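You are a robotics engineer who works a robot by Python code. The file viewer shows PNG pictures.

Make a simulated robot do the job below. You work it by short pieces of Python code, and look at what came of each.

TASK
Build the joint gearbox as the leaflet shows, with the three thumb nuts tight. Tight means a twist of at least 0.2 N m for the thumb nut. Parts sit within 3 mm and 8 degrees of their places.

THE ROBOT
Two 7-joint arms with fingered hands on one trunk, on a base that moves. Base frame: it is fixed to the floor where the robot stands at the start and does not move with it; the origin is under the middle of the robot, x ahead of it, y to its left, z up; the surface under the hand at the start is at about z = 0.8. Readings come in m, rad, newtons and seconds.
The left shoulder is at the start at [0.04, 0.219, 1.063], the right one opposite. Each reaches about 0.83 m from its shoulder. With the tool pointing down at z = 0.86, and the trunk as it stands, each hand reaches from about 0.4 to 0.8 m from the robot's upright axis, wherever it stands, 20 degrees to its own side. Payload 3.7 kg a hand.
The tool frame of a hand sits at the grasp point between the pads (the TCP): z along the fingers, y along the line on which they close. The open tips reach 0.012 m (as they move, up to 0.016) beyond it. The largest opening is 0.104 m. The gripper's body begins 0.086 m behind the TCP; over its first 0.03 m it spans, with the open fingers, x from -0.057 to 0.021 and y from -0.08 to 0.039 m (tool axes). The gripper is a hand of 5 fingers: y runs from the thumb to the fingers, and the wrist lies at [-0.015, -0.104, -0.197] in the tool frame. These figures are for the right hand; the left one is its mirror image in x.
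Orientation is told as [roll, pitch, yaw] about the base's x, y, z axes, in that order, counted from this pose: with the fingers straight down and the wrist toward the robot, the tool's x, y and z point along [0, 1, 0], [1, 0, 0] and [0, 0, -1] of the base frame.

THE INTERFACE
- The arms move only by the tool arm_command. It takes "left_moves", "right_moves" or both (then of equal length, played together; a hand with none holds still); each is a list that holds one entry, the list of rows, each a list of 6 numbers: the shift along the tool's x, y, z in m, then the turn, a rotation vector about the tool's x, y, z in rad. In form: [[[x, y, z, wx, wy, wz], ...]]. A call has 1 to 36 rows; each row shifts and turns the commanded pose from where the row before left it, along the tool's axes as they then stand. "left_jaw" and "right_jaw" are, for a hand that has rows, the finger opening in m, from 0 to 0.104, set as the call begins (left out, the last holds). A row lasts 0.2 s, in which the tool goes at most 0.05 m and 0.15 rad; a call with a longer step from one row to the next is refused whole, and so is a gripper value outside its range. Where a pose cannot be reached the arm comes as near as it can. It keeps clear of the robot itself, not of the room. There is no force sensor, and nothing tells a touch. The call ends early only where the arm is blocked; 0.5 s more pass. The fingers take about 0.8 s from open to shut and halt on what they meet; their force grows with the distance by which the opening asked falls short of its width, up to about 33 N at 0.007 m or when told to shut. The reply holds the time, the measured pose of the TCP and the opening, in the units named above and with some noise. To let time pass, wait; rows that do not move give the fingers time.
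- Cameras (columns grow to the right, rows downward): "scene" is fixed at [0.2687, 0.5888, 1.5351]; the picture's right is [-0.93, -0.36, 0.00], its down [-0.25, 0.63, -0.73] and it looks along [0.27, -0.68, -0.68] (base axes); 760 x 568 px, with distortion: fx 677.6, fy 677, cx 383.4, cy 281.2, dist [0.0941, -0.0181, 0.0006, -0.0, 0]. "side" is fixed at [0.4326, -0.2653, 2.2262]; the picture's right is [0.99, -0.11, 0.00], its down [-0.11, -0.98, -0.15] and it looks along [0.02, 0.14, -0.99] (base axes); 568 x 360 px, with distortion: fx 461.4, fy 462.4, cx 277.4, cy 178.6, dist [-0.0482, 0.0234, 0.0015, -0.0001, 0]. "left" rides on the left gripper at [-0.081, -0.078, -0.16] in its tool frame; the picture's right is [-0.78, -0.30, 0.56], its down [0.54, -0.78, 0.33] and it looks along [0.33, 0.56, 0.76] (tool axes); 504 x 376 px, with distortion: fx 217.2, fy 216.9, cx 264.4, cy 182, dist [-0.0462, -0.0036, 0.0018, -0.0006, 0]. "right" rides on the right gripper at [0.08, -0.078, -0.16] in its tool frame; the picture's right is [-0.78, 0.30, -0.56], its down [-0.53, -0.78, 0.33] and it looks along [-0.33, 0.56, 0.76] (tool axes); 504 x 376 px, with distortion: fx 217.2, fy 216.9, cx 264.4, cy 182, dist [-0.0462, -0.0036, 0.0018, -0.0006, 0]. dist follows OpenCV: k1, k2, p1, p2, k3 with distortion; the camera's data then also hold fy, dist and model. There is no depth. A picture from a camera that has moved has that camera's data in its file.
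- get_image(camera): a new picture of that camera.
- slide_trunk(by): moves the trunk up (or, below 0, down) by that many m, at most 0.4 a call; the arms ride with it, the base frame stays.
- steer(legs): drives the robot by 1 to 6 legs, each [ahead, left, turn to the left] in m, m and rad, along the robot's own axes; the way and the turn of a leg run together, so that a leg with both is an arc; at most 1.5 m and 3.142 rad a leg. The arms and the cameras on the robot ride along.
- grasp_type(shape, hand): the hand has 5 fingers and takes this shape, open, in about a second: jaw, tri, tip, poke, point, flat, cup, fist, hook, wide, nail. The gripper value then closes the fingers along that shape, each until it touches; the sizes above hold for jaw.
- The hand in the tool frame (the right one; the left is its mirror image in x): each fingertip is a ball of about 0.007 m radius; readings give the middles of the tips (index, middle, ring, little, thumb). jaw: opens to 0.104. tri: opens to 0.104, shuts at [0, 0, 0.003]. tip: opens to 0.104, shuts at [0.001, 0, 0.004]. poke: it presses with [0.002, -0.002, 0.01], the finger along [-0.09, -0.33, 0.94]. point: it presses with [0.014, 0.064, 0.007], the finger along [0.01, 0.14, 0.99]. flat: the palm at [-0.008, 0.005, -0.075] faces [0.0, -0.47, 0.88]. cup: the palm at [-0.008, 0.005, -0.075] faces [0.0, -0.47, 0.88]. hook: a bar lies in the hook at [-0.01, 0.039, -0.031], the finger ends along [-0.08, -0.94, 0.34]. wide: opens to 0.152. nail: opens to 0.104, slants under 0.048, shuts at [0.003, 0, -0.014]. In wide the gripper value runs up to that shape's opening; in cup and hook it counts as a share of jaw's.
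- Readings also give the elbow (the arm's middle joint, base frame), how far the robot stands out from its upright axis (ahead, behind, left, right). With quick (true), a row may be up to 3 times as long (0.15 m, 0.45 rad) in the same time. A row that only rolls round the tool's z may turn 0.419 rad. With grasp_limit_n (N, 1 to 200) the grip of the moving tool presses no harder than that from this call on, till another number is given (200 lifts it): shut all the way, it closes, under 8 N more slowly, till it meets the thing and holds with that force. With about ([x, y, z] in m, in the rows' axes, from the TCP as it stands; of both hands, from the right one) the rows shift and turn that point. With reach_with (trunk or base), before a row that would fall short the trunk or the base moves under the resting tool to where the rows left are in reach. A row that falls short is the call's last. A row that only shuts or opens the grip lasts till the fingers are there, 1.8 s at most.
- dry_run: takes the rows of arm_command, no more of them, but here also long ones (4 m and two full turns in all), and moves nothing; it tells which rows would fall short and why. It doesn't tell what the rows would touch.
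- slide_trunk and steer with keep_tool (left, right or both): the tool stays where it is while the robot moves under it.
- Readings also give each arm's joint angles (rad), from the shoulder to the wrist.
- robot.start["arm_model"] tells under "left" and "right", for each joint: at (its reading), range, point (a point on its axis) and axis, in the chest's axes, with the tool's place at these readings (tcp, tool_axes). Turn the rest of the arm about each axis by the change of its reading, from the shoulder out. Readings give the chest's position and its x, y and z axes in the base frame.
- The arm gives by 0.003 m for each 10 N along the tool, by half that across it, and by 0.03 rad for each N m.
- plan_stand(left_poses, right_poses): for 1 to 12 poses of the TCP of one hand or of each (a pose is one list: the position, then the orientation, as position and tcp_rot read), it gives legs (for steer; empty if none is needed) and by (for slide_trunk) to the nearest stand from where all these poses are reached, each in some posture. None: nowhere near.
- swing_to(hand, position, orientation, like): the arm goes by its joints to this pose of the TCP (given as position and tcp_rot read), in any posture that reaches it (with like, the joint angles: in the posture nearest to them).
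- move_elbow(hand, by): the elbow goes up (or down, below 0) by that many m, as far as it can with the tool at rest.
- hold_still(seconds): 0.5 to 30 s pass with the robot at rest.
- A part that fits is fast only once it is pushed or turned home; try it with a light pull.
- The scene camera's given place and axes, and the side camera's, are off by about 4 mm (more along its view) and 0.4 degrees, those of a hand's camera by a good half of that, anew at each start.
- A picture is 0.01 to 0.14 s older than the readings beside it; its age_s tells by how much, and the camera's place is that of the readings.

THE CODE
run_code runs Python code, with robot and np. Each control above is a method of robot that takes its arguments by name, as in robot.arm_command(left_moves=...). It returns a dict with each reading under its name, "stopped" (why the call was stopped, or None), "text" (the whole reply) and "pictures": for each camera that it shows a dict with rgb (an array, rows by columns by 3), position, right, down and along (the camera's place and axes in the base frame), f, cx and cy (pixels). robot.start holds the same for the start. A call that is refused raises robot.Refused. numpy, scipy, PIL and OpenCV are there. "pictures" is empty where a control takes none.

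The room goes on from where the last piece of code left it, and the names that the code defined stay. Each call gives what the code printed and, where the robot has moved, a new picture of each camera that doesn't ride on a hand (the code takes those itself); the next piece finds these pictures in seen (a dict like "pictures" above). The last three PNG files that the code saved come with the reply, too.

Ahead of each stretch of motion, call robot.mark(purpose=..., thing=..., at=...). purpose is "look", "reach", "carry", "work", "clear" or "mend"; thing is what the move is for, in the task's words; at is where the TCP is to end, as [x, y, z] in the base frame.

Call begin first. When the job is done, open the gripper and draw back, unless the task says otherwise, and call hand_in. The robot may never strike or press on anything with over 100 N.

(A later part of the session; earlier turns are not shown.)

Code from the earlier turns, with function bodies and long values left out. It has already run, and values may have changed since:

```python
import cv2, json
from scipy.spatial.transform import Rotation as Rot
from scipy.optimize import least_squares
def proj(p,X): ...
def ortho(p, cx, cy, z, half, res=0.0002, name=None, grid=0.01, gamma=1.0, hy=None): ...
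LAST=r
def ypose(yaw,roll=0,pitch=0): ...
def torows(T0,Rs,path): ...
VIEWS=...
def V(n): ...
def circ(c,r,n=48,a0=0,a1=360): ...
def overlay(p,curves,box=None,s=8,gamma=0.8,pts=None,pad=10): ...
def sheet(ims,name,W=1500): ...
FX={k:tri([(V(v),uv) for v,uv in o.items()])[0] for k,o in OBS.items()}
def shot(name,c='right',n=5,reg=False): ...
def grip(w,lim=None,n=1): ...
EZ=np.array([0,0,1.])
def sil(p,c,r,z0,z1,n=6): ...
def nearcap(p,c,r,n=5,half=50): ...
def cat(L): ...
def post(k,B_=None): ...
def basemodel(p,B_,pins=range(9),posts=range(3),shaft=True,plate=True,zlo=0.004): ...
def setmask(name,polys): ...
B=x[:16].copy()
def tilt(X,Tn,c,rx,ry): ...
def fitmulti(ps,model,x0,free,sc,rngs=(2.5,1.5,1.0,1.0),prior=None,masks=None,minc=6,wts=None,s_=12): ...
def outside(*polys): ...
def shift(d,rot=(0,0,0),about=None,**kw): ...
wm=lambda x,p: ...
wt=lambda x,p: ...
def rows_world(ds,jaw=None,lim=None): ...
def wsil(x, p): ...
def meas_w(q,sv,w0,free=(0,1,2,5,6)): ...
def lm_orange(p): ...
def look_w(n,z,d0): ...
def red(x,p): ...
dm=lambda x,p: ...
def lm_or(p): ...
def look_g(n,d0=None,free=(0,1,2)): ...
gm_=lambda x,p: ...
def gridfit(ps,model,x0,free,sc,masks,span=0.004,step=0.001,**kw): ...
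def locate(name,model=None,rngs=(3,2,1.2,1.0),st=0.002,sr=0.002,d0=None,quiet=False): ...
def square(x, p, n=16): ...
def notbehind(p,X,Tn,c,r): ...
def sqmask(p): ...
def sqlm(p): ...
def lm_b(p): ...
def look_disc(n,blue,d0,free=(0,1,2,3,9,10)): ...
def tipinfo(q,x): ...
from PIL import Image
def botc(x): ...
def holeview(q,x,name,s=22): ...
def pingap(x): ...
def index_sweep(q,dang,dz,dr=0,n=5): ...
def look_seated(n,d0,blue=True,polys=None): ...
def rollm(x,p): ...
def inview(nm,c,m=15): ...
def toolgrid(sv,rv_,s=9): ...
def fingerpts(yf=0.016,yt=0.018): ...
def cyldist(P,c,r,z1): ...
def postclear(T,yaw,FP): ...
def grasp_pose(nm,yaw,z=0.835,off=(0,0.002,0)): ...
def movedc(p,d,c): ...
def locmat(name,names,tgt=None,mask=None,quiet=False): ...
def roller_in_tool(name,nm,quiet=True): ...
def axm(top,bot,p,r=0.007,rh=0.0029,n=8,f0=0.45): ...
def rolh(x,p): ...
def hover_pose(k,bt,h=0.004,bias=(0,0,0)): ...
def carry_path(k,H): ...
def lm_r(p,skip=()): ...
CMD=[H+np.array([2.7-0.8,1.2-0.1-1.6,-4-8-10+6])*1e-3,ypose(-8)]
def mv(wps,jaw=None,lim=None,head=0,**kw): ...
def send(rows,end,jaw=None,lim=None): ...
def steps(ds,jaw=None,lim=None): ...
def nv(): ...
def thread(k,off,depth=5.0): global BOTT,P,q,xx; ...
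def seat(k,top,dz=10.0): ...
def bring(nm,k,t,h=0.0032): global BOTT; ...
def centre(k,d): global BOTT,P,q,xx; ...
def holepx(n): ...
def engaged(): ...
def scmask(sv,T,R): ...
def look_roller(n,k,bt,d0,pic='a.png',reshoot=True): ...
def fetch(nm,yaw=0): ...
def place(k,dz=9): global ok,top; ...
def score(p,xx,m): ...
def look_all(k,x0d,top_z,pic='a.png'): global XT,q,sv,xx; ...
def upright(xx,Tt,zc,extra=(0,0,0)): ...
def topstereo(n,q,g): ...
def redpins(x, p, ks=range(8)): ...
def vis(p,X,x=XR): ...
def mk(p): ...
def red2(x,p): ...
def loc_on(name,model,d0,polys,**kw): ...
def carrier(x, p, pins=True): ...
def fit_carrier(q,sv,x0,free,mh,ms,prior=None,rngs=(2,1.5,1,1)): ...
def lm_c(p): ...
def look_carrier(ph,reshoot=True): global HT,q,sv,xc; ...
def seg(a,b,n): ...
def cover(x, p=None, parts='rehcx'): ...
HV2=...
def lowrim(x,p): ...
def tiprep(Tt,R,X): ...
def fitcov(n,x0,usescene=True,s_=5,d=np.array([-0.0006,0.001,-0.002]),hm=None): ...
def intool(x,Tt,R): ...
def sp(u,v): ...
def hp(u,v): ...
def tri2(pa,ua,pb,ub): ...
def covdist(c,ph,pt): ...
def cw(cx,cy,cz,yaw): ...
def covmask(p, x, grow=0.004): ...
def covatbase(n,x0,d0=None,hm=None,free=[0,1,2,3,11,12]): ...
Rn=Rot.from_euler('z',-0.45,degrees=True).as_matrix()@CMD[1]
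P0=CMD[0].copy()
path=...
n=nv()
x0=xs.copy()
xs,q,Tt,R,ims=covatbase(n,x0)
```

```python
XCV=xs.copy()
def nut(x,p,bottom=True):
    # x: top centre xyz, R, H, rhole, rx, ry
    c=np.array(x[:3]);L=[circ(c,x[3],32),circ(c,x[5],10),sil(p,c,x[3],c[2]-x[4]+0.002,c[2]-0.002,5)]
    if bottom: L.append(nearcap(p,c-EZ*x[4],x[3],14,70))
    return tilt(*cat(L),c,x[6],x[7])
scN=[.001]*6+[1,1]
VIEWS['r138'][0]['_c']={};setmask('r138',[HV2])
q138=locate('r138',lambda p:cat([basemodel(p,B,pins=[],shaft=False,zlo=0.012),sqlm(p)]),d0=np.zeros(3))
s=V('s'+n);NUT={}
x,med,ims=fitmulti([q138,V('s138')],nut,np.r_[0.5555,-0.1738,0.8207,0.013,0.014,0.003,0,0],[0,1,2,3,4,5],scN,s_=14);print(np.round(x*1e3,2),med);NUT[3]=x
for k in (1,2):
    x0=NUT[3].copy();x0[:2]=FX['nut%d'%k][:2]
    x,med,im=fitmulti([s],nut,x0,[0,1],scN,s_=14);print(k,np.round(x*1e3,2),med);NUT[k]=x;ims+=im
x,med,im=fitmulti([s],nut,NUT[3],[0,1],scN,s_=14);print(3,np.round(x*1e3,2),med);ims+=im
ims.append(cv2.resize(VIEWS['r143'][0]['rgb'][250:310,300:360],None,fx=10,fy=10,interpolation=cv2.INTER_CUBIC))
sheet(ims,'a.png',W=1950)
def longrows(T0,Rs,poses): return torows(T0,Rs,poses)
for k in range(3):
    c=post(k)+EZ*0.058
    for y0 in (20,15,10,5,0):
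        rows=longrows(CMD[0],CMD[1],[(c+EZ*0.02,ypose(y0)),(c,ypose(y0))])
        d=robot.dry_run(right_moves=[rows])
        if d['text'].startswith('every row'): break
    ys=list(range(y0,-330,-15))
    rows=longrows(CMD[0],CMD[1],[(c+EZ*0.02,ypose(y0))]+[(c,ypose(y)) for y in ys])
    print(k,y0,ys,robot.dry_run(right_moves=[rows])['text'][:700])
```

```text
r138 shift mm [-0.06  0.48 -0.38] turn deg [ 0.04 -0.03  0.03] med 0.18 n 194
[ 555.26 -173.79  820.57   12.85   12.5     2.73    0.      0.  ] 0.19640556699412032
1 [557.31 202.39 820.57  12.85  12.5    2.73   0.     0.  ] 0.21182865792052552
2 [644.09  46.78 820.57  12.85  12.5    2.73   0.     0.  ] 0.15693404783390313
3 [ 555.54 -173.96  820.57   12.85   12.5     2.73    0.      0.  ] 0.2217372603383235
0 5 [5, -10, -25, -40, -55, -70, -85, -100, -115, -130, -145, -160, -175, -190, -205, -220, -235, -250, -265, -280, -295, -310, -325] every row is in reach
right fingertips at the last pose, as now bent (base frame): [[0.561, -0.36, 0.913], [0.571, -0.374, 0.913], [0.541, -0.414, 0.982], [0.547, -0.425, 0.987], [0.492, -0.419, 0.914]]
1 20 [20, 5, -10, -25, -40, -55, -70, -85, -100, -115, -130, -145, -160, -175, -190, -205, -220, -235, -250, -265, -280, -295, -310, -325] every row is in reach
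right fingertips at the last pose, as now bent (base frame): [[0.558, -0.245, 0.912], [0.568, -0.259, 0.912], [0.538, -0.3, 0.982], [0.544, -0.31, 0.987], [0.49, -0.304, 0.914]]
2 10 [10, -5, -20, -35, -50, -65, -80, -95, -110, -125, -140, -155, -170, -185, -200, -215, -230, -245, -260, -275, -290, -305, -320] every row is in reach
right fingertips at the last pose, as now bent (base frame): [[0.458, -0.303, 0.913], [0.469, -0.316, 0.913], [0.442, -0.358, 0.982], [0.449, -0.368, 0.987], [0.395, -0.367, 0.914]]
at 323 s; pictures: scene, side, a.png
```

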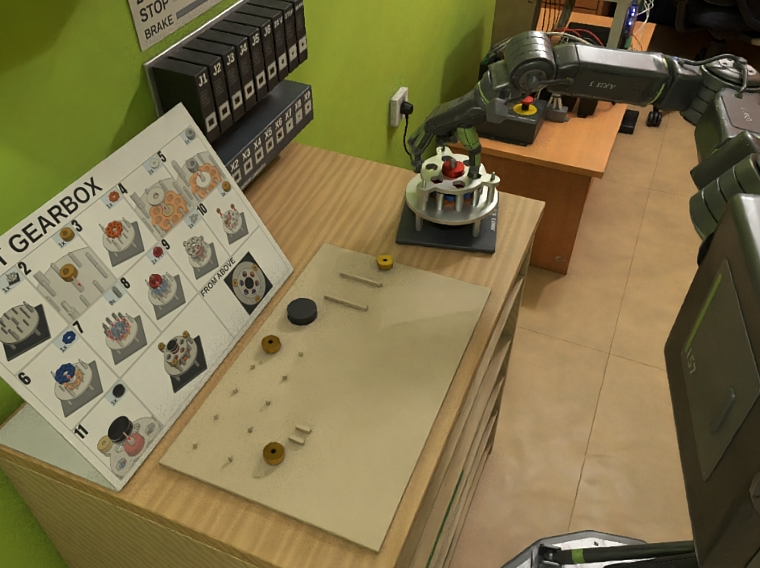

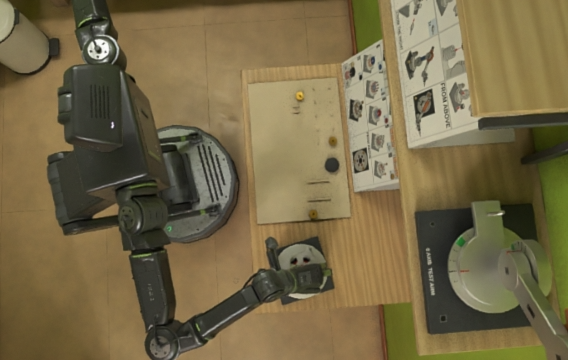

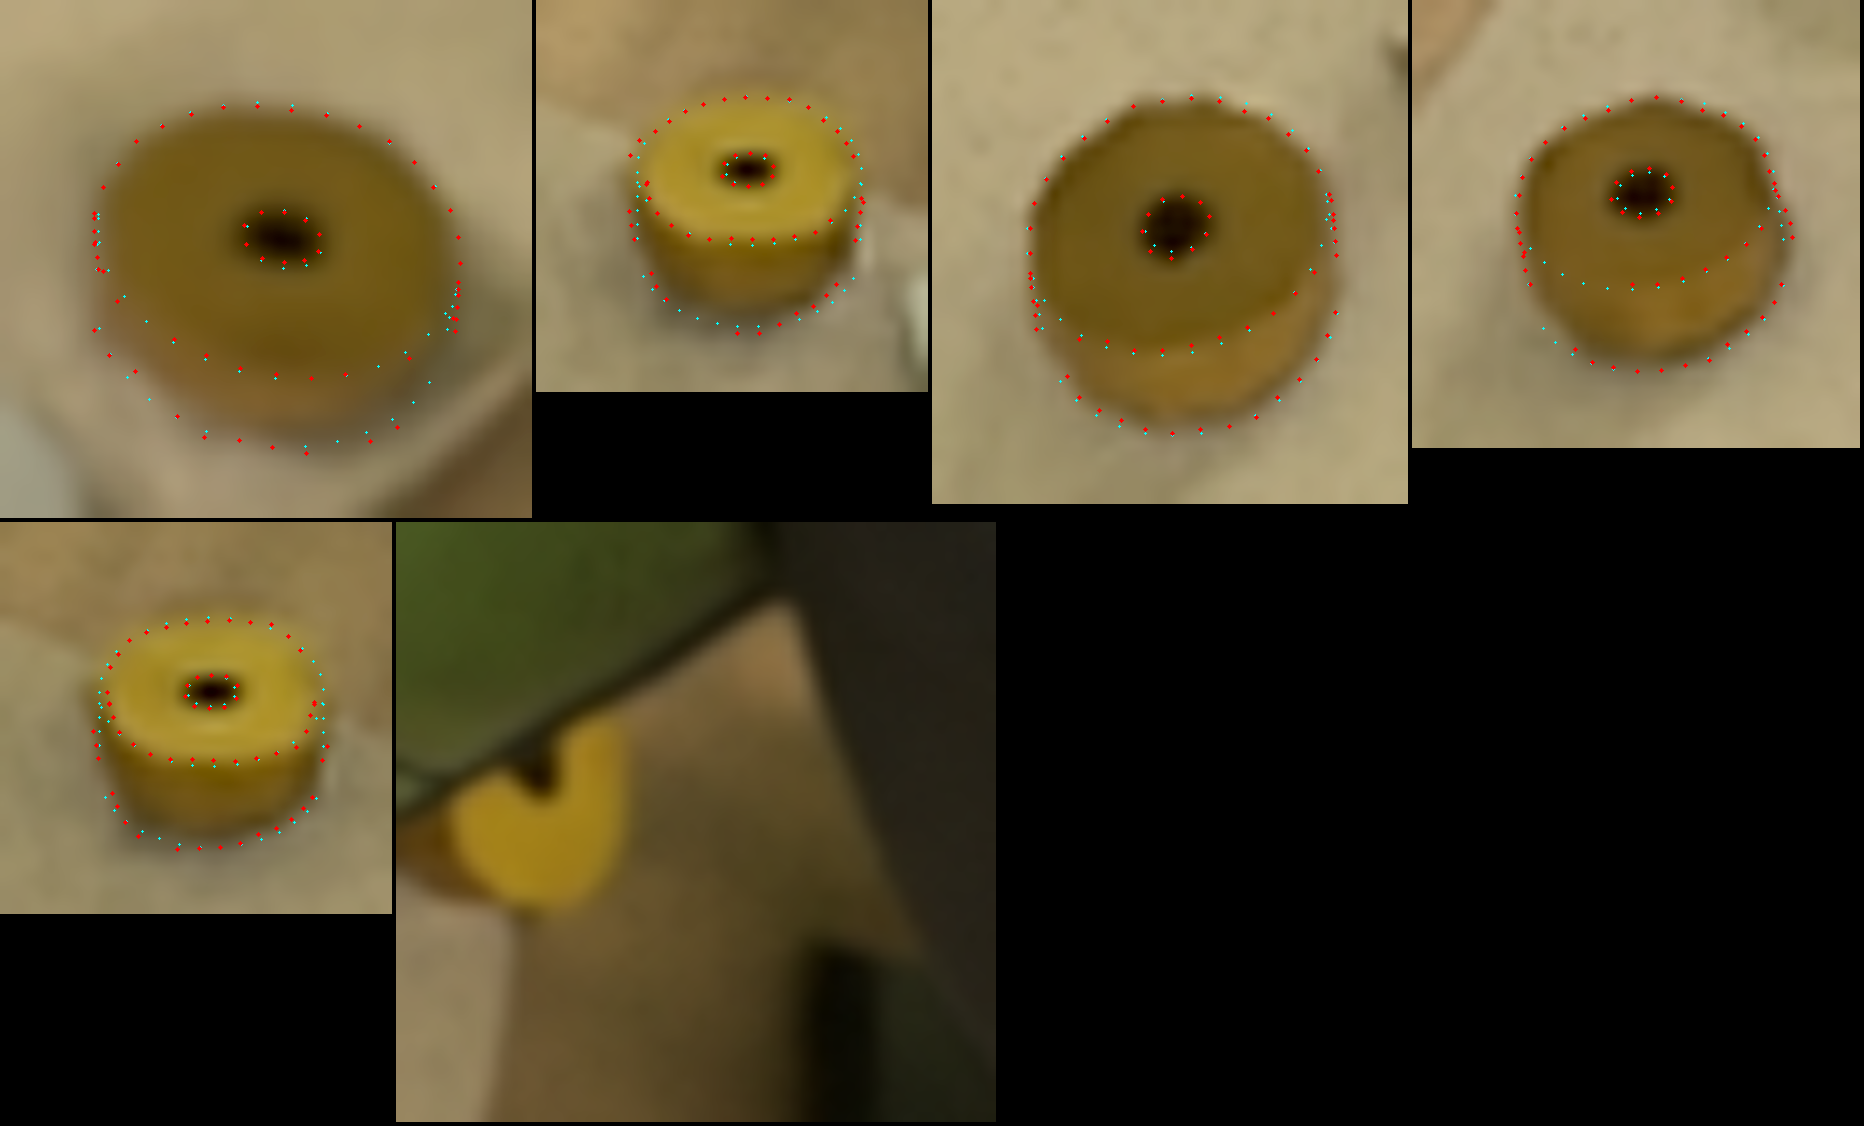

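```python
s=V('s138');s131=V('s131')
# controller corners: scene px (from 2x picture) and hand px (from 3x picture r138)
for nm,a_,b_ in [('BRAKE socket',(605,87),(1199,262)),('X9 socket',(616,213),(1019,372)),('J8/24V',(565,122),(1124,161))]:
    f=lambda X:np.r_[proj(s,X[None])[0]-(np.array(a_)+.5)/2+.5,proj(q138,X[None])[0]-hp(*b_)]
    o=least_squares(f,np.array([.75,-.4,1.0]));print(nm,np.round(o.x,3),np.round(o.fun,1))
am=robot.start['arm_model']['right'];print(am)
print(LAST['text'])
```

```text
BRAKE socket [ 0.819 -0.453  1.015] [-0.1  0.4  0.3  0. ]
X9 socket [ 0.818 -0.453  0.894] [ 0.   0.3  0.3 -0.1]
J8/24V [ 0.821 -0.381  1.014] [-0.1  0.4  0.3 -0. ]
{'at': [1.65597, 0.8203, -0.86254, 1.7078, -1.91881, 1.87745, -2.44311], 'range': [[-1.15192, 2.96706], [-0.40143, 2.56563], [-2.56563, 2.56563], [0.03491, 2.51327], [-2.86234, 2.86234], [-2.00713, 2.00713], [-3.00197, 3.00197]], 'point': [[0.0377, -0.15, 0.0008], [0.0377, -0.2185, 0.0008], [0.1023, -0.2881, 0.0065], [0.2631, -0.4401, 0.0337], [0.3154, -0.3957, 0.1007], [0.3948, -0.2735, 0.2363], [0.4281, -0.2736, 0.1925]], 'axis': [[0.0, -1.0, 0.0006], [0.0872, -0.0006, -0.9962], [0.6794, -0.7313, 0.0599], [-0.5402, -0.4432, 0.7154], [0.3992, 0.6135, 0.6814], [-0.5123, 0.7656, -0.3892], [0.6045, -0.0006, -0.7966]], 'slides': [False, False, False, False, False, False, False], 'tcp': [0.4999, -0.2587, 0.0394], 'tool_axes': [[0.0, 1.0, -0.0007], [1.0, 0.0, 0.0033], [0.0033, -0.0007, -1.0]]}
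t: 323.4
left_position: [0.3286, 0.557, 0.9713]
left_tcp_rot: [-0.004, 0.001, 0.608]
left_gripper_width: 0.1036
left_shape: jaw
left_fingertips: [[-0.0056, 0.0573, 0.0026], [0.0112, 0.0594, 0.0037], [0.0286, 0.0595, 0.0001], [0.0427, 0.0575, -0.0185], [0.0006, -0.0593, 0.0024]]
left_joint angles: [1.531, 1.646, -1.134, 2.173, 1.278, -1.515, 0.929]
left_elbow: [-0.0321, 0.5985, 1.0732]
right_position: [0.5108, -0.3351, 0.9012]
right_tcp_rot: [-0.004, -0.013, 0.008]
right_gripper_width: 0.0728
right_shape: tri
right_fingertips: [[0.008, 0.0442, 0.0035], [-0.0093, 0.044, 0.0038], [-0.0253, -0.0042, -0.0651], [-0.0365, -0.005, -0.0696], [-0.0005, -0.0468, 0.0034]]
right_joint angles: [2.152, 1.731, -1.962, 2.007, -1.873, 1.189, -2.656]
right_elbow: [0.1398, -0.4591, 1.0401]
right joints allow a turn about the tool's z of: [5.76, -0.175]
trunk travel left (down, up): [-0.3, 0.171]
robot x, y, heading: [0.0283, 0.063, 0.176]
stands out: [0.475, 0.399, 0.602, 0.597]
chest position: [0.0303, 0.0633, 1.061]
chest axes: [[0.985, 0.1727, 0.0005], [-0.1727, 0.985, 0.0006], [-0.0003, -0.0006, 1.0]]
at 323 s; pictures: none, as the robot has not moved
```

```python
robot.mark(purpose='clear',thing='cover',at=[0.515,-0.32,0.945])
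P0=CMD[0].copy();RN=ypose(2)
r=mv([(P0+np.array([0,0,0.034]),CMD[1]),(P0+np.array([0.006,0.022,0.045]),RN)],jaw=0.085,head=1,acc=0.008,vend=0.02,rnd=0.012)
bm=np.array([-0.001,0.0005,-0.0005])
pg=NUT[3][:3]-RN@np.array([0,0.0005,0.0])-bm
robot.mark(purpose='reach',thing='thumb nut',at=[float(v) for v in pg])
r=mv([(np.array([pg[0]-0.005,pg[1]-0.01,0.94]),RN),(pg+np.array([0,0,0.04]),RN),(pg,RN)],jaw=0.044,vend=0.006,rnd=0.05)
print(r['right_fingertips'],r['right_gripper_width'])
n=nv();shot('r'+n,'right',4);shot('s'+n,'scene',4)
p=V('r'+n);s=V('s'+n);u=proj(s,NUT[3][None,:3])[0].astype(int)
sheet([overlay(p,[nut(NUT[3],p)[0]],box=(215,165,315,280),s=8),overlay(s,[nut(NUT[3],s)[0]],box=(u[0]-40,u[1]-45,u[0]+40,u[1]+30),s=10)],'a.png',W=1950)
Image.fromarray(cv2.resize(p['rgb'],None,fx=3,fy=3,interpolation=cv2.INTER_CUBIC).astype(np.uint8)).save('b.png')
```

```text
t 325.7 5 rows [ 0.5167 -0.313   0.9446] rpy [-0.2   0.02  1.69] err mm [-1.1  0.6 -0.3] w 0.0836 stopped None j [2.175, 1.637, -1.866, 1.991, -1.792, 1.302, -2.632]
t 327.7 8 rows [ 0.556  -0.1743  0.8219] rpy [-0.22  0.06  1.76] err mm [ 0.3 -0.   0.8] w 0.0439 stopped None j [1.936, 1.229, -2.152, 2.054, -2.192, 0.988, -1.944]
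[[0.0085, 0.0292, 0.0041], [-0.009, 0.0287, 0.0035], [-0.0252, -0.0069, -0.0558], [-0.0356, -0.009, -0.0621], [-0.0004, -0.0302, 0.0031]] 0.0439
at 328 s; pictures: scene, side, a.png, b.png
```

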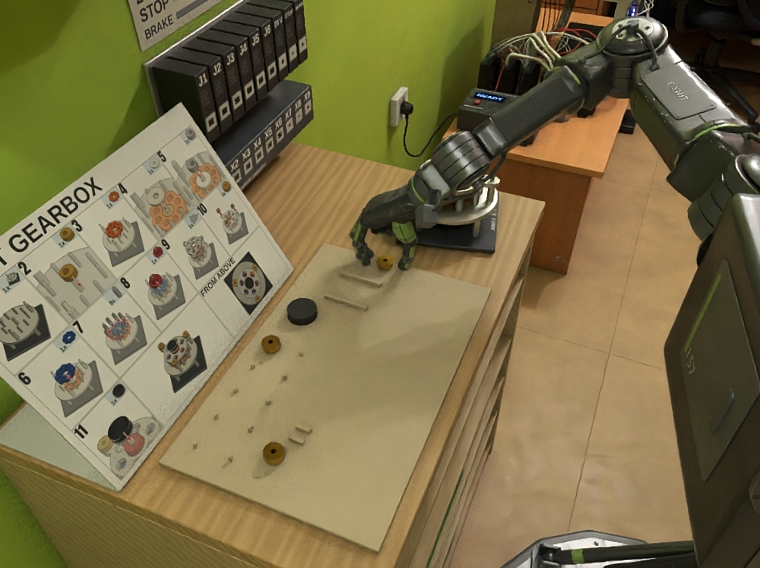

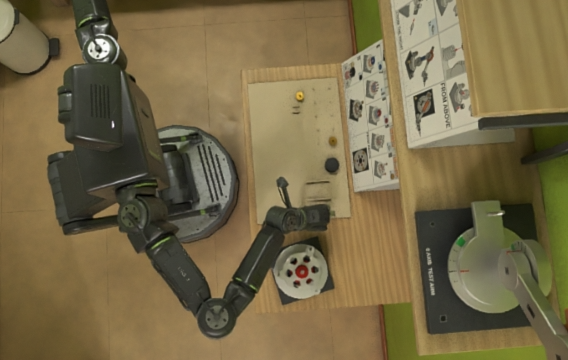

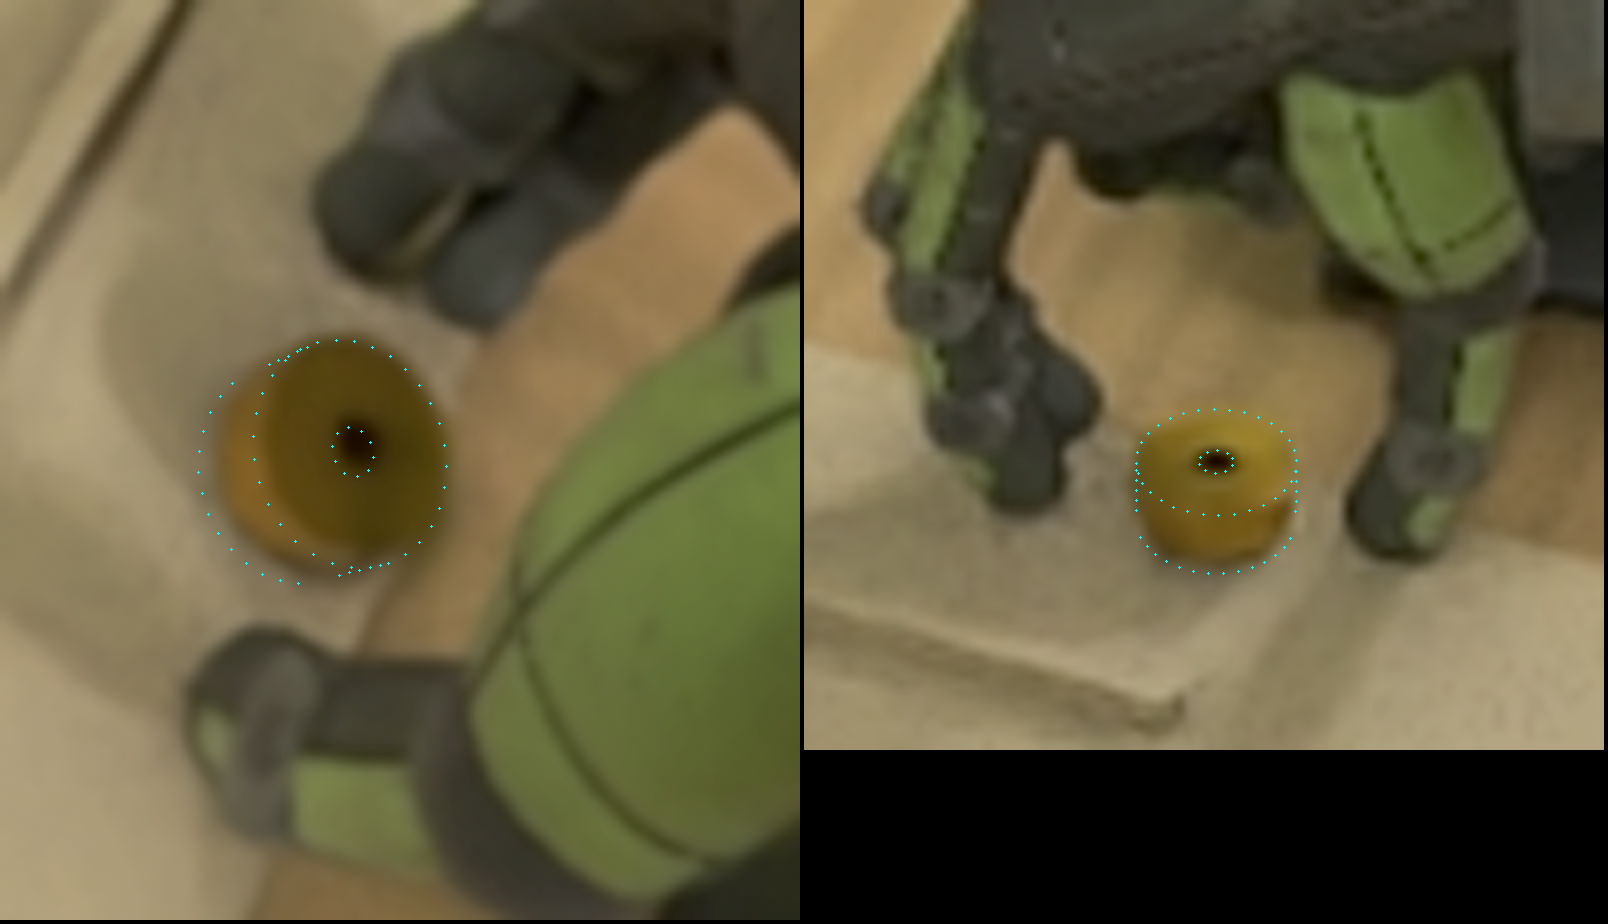

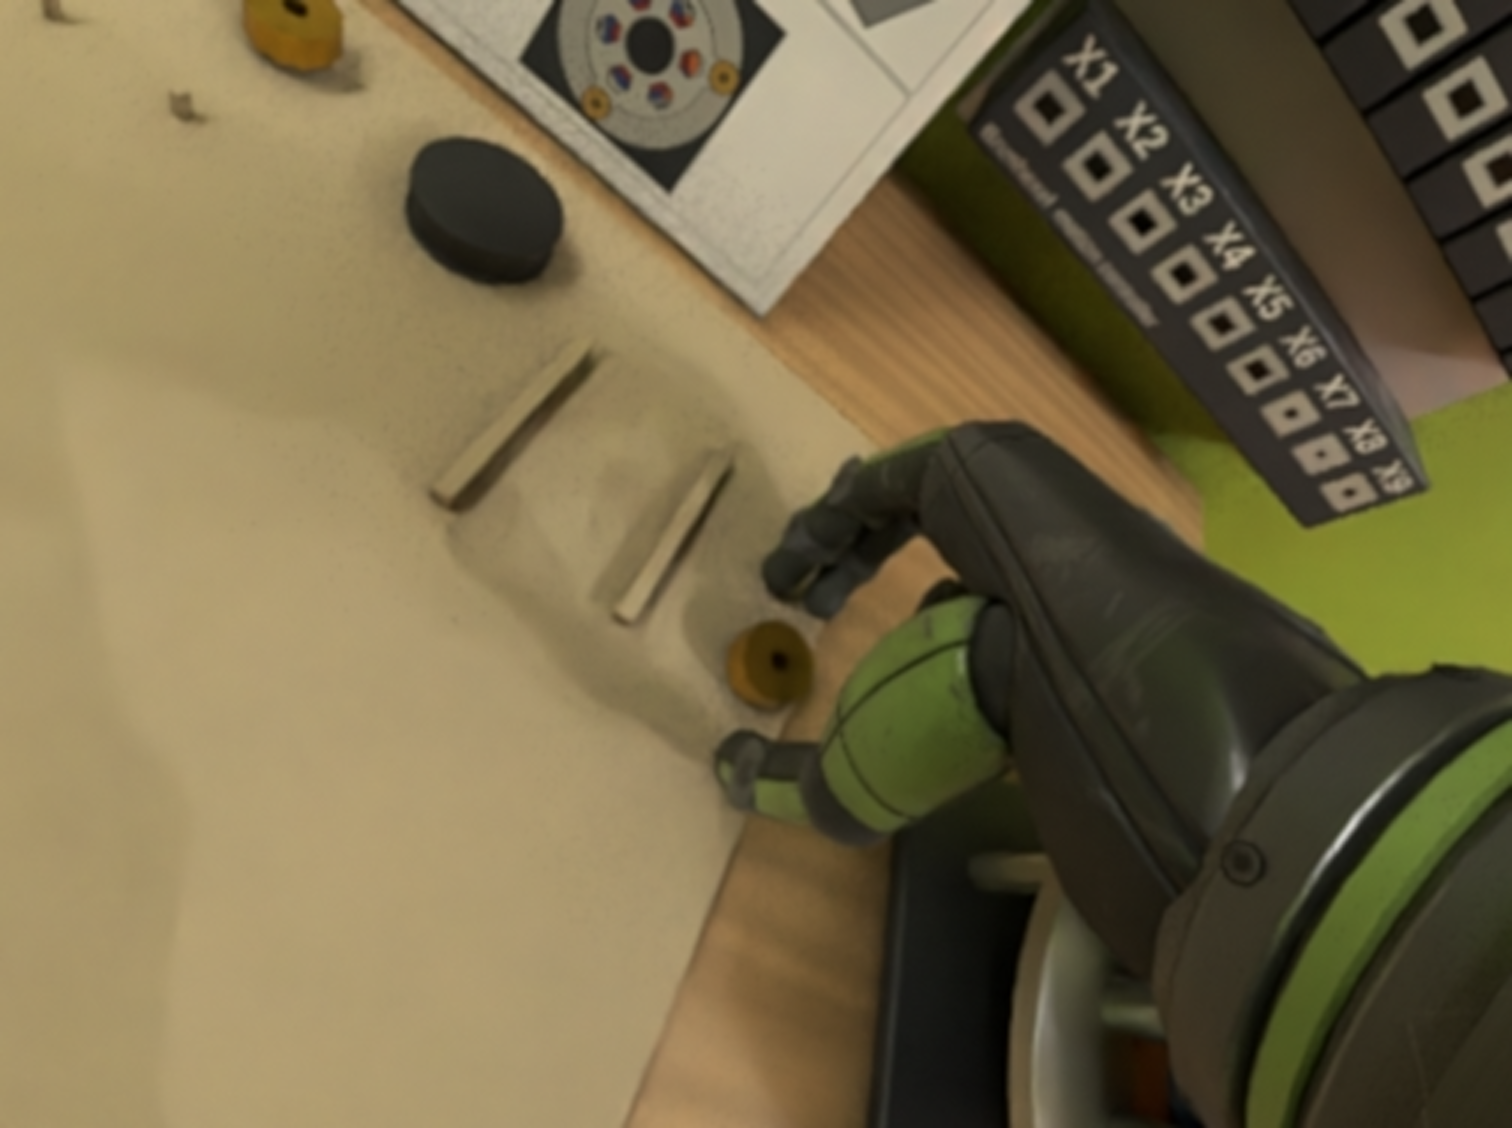

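```python
def capm(x,p,bottom=True):
    c=np.array(x[:3]);L=[circ(c,x[3],40),sil(p,c,x[3],c[2]-x[4]+0.002,c[2]-0.002,4)]
    if bottom: L.append(nearcap(p,c-EZ*x[4],x[3],18,75))
    return tilt(*cat(L),c,x[5],x[6])
CAP,med,ims=fitmulti([q138,V('s138')],capm,np.r_[0.633,-0.026,0.821,0.022,0.014,0,0],[0,1,2,3,4],[.001]*5+[1,1],s_=9,minc=3);print(np.round(CAP*1e3,2),med)
for k in NUT: NUT[k][4]=0.010
HN=[(237,243),(272,243),(276,228),(298,201),(296,193),(278,207),(254,197),(254,184),(283,150),(320,136),(504,136),(504,376),(400,376),(330,258),(288,284),(238,272)]
q,Tt,R,img=loc_on('r'+n,lambda p:cat([nut(NUT[3],p,False),nut(NUT[2],p,False),capm(CAP,p)]),np.array([0,0,-0.001]),[HN],s=4)
tiprep(Tt,R,NUT[3])
x,med,im2=fitmulti([q,V('s'+n)],nut,NUT[3],[0,1,2,3,4,5],scN,s_=14,masks=[outside(HN),None]);print(np.round(x*1e3,2),med)
sheet(ims+[img]+im2,'a.png',W=1950)
```

```text
[631.79 -28.23 820.75  21.84  14.14   0.     0.  ] 0.14689275492442733
r150 shift [-0.9 -0.1 -0.7] bias [-0.6 -0.1  0.1] n 118 med 0.16
cover in tool [0.6 0.1 0.6] rpy [-0.22  0.06  1.76] [ 0.5551 -0.1744  0.8212]
0 [28.8  8.8 -3.6] r 30.1
1 [28.8 -8.7 -2.9] r 30.1
4 [-30.3  -1.9  -2.5] r 30.4
[ 556.13 -174.7   818.89   12.83   11.49    2.75    0.      0.  ] 0.21406150106604366
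at 328 s; pictures: a.png
```

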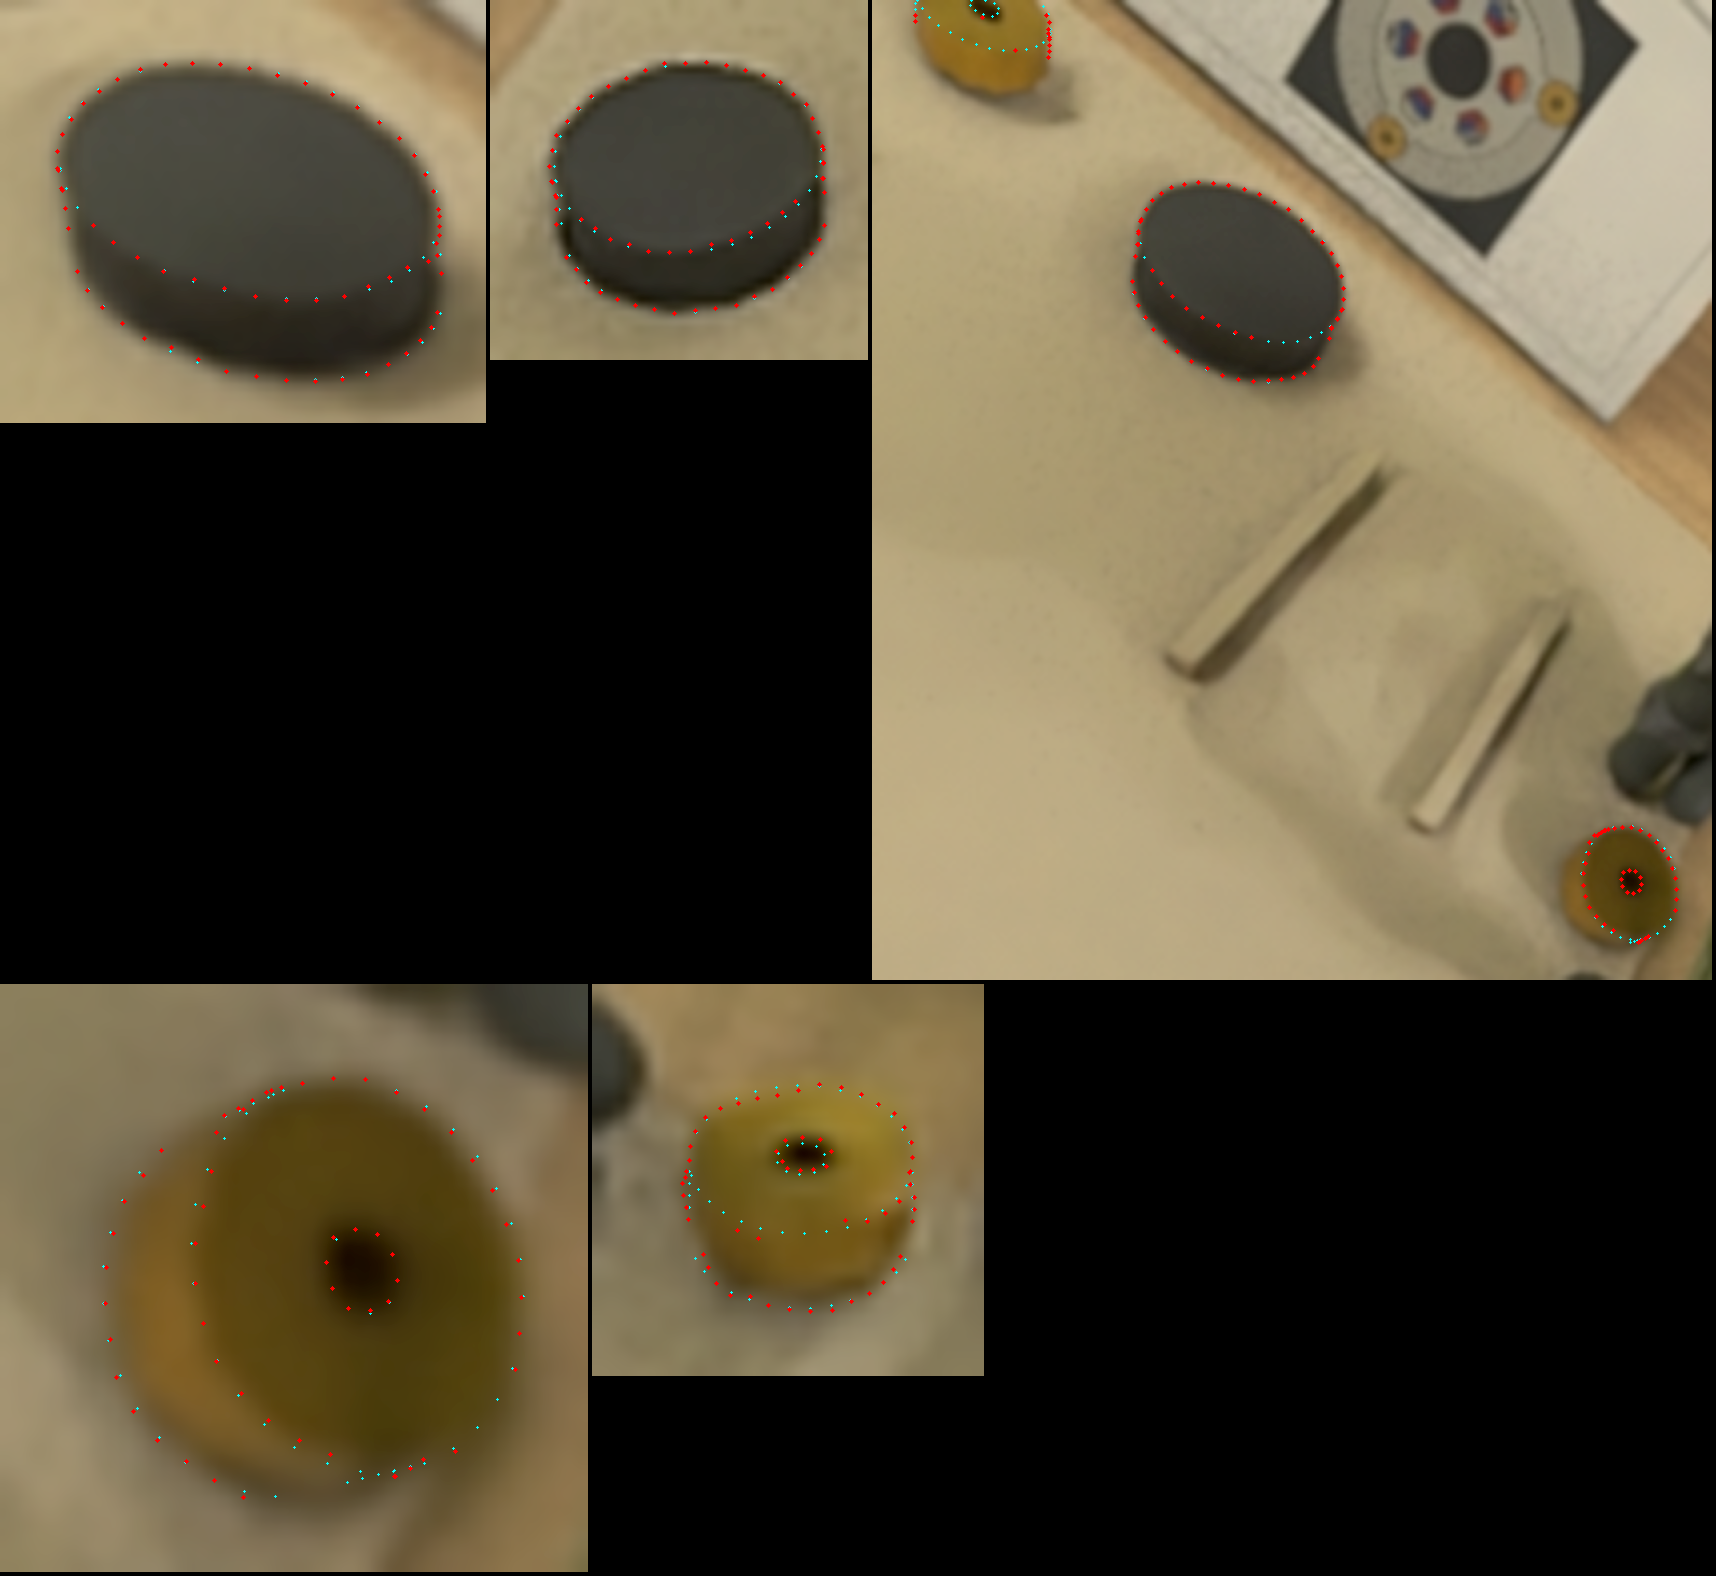

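```python
r=steps([(0.3,0.3,-1.5)],jaw=0.036)
r=grip(0.012,14);print(r['right_fingertips'],r['right_gripper_width'])
robot.mark(purpose='carry',thing='thumb nut',at=[float(v) for v in post(0)+EZ*0.068])
r=steps([(0,0,2),(0,0,6),(0,0,10),(0,0,8)])
print(r['right_fingertips'],r['right_gripper_width'])
n=nv();shot('r'+n,'right',4);shot('s'+n,'scene',4)
p=V('r'+n);s=V('s'+n);x0=NUT[3].copy();x0[2]+=0.026;u=proj(s,x0[None,:3])[0].astype(int)
sheet([overlay(p,[nut(x0,p)[0]],box=(215,165,315,280),s=8),overlay(s,[nut(x0,s)[0]],box=(u[0]-40,u[1]-45,u[0]+40,u[1]+35),s=10)],'a.png',W=1950)
```

```text
t 328.4 1 rows [ 0.5551 -0.1768  0.8198] rpy [-0.26  0.16  1.77] err mm [-1.  -2.8  0.2] w 0.0354 stopped None j [1.93, 1.225, -2.152, 2.053, -2.197, 0.984, -1.941]
t 329.5 0 rows [ 0.5552 -0.1765  0.82  ] rpy [-0.26  0.17  1.77] err mm None w 0.0218 stopped None j [1.93, 1.225, -2.152, 2.053, -2.196, 0.986, -1.941]
[[0.0082, 0.018, 0.0039], [-0.0083, 0.0176, 0.003], [-0.0252, -0.0069, -0.0558], [-0.0363, -0.0078, -0.0634], [-0.0006, -0.0157, 0.0024]] 0.0218
t 331.3 4 rows [ 0.5549 -0.1728  0.8455] rpy [-0.23  0.21  1.72] err mm [-1.2  1.2 -0. ] w 0.0196 stopped None j [1.981, 1.236, -2.115, 2.065, -2.122, 1.038, -1.991]
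[[0.0085, 0.0173, 0.0044], [-0.0086, 0.0168, 0.0029], [-0.0245, -0.0047, -0.0656], [-0.0369, -0.0045, -0.0698], [-0.0005, -0.0148, 0.0017]] 0.0196
at 331 s; pictures: scene, side, a.png
```

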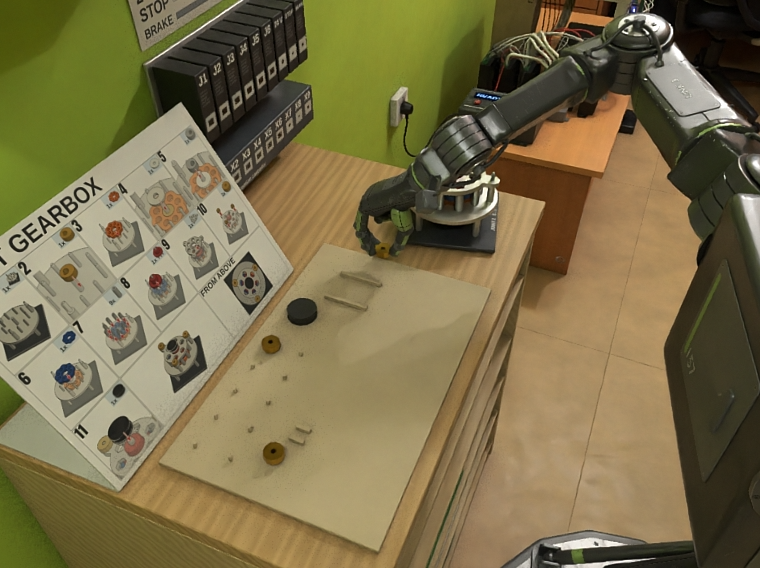

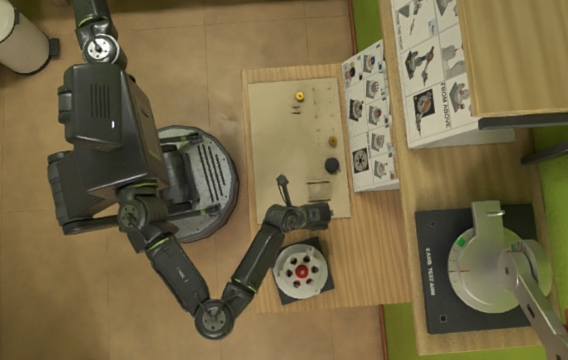

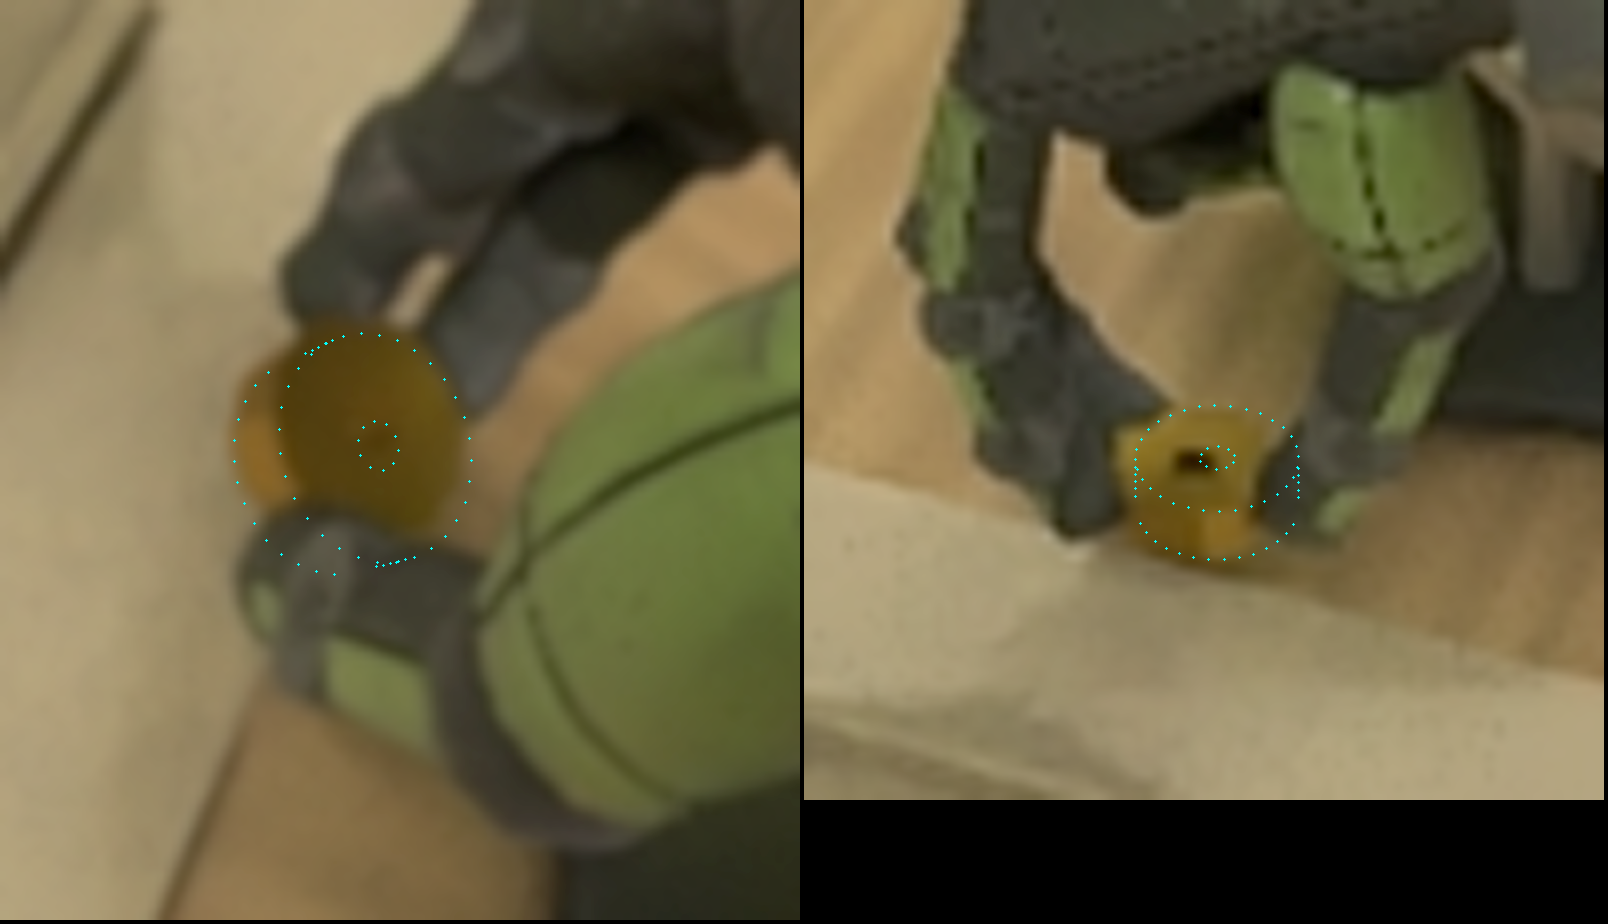

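```python
HN2=[(244,236),(247,229),(256,226),(266,231),(275,232),(283,213),(298,201),(292,196),(277,217),(272,213),(268,207),(262,203),(253,204),(249,198),(258,178),(283,150),(320,136),(504,136),(504,376),(400,376),(330,258),(288,284),(244,256)]
q,Tt,R,img=loc_on('r'+n,lambda p:cat([nut(NUT[2],p,False),capm(CAP,p)]),np.array([0,-0.001,-0.000]),[HN2],s=4)
x0=np.r_[Tt+R@np.array([0,0.003,-0.001]),0.0128,0.0115,0.0027,0,0]
for fr in ([0,1,2],[0,1,2,6,7],[0,1,2,3,4,6,7]):
    x,med,im2=fitmulti([q],nut,x0,fr,scN,s_=14,masks=[outside(HN2)],minc=3,prior={2:(x0[2],0.001)});print(np.round(R.T@(x[:3]-Tt)*1e3,1),np.round(x[3:6]*1e3,1),x[6:],med)
def crop(p,box,s=12,g=0.6):
    x0,y0,x1,y1=box;im=cv2.resize(p['rgb'][y0:y1,x0:x1].astype(np.float32),None,fx=s,fy=s,interpolation=cv2.INTER_CUBIC)
    lo,hi=np.percentile(im,[0.5,99.5]);return (255*np.clip((im-lo)/(hi-lo),0,1)**g).astype(np.uint8)
sheet(im2+[crop(p,(232,190,290,250),14),crop(s,(u[0]-22,u[1]-18,u[0]+22,u[1]+20),18)],'a.png',W=1950)
```

```text
r151 shift [ 0.2 -0.2 -0.8] bias [-1.   1.  -0.9] n 106 med 0.19
[-2.1  4.7  4.2] [12.8 11.5  2.7] [0. 0.] 0.23730174349747818
[-1.3  5.1  3.5] [12.8 11.5  2.7] [-5.5494  2.9636] 0.24010736353723405
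[ 1.   2.4 -1.1] [12.6  9.7  2.7] [-3.3695  4.3055] 0.15495004480781258
at 331 s; pictures: a.png
```

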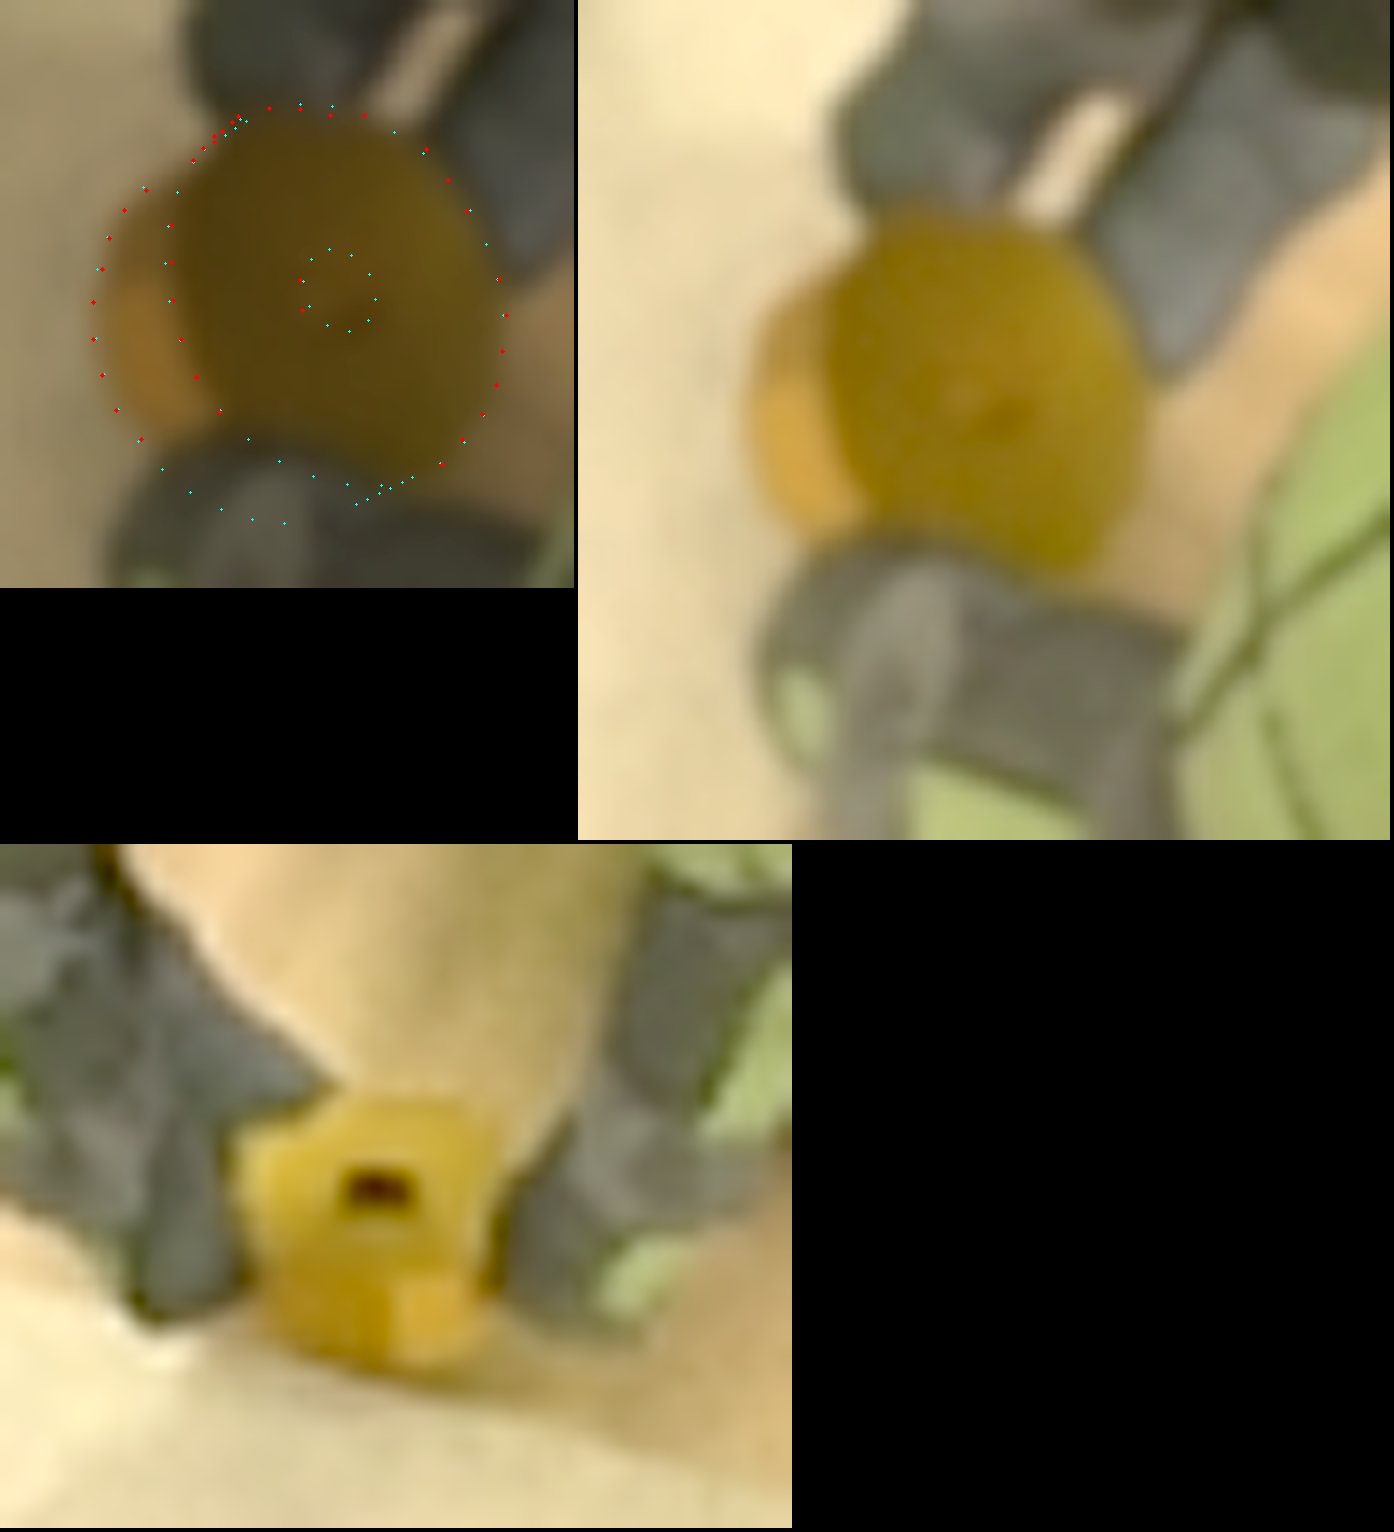

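```python
def orth(p,c,half=0.02,res=0.00008,g=0.8):
    im=ortho(p,c[0],c[1],c[2],half,res=res,grid=None).astype(np.float32);lo,hi=np.percentile(im,[0.5,99.5]);return (255*np.clip((im-lo)/(hi-lo),0,1)**g).astype(np.uint8)
shot('sx','scene',12)
ims=[orth(V('r150'),NUT[3]),orth(q138,NUT[3]),orth(V('r131') if 'r131' in VIEWS else V('h131'),NUT[1]),orth(V('r133'),NUT[1]),orth(V('sx'),NUT[1]),orth(V('sx'),NUT[2]),orth(V('r143'),NUT[2]),orth(V('r141'),NUT[2]),orth(V('r151'),NUT[2])]
sheet(ims,'a.png',W=1600)
```

```text
at 331 s; pictures: a.png
```

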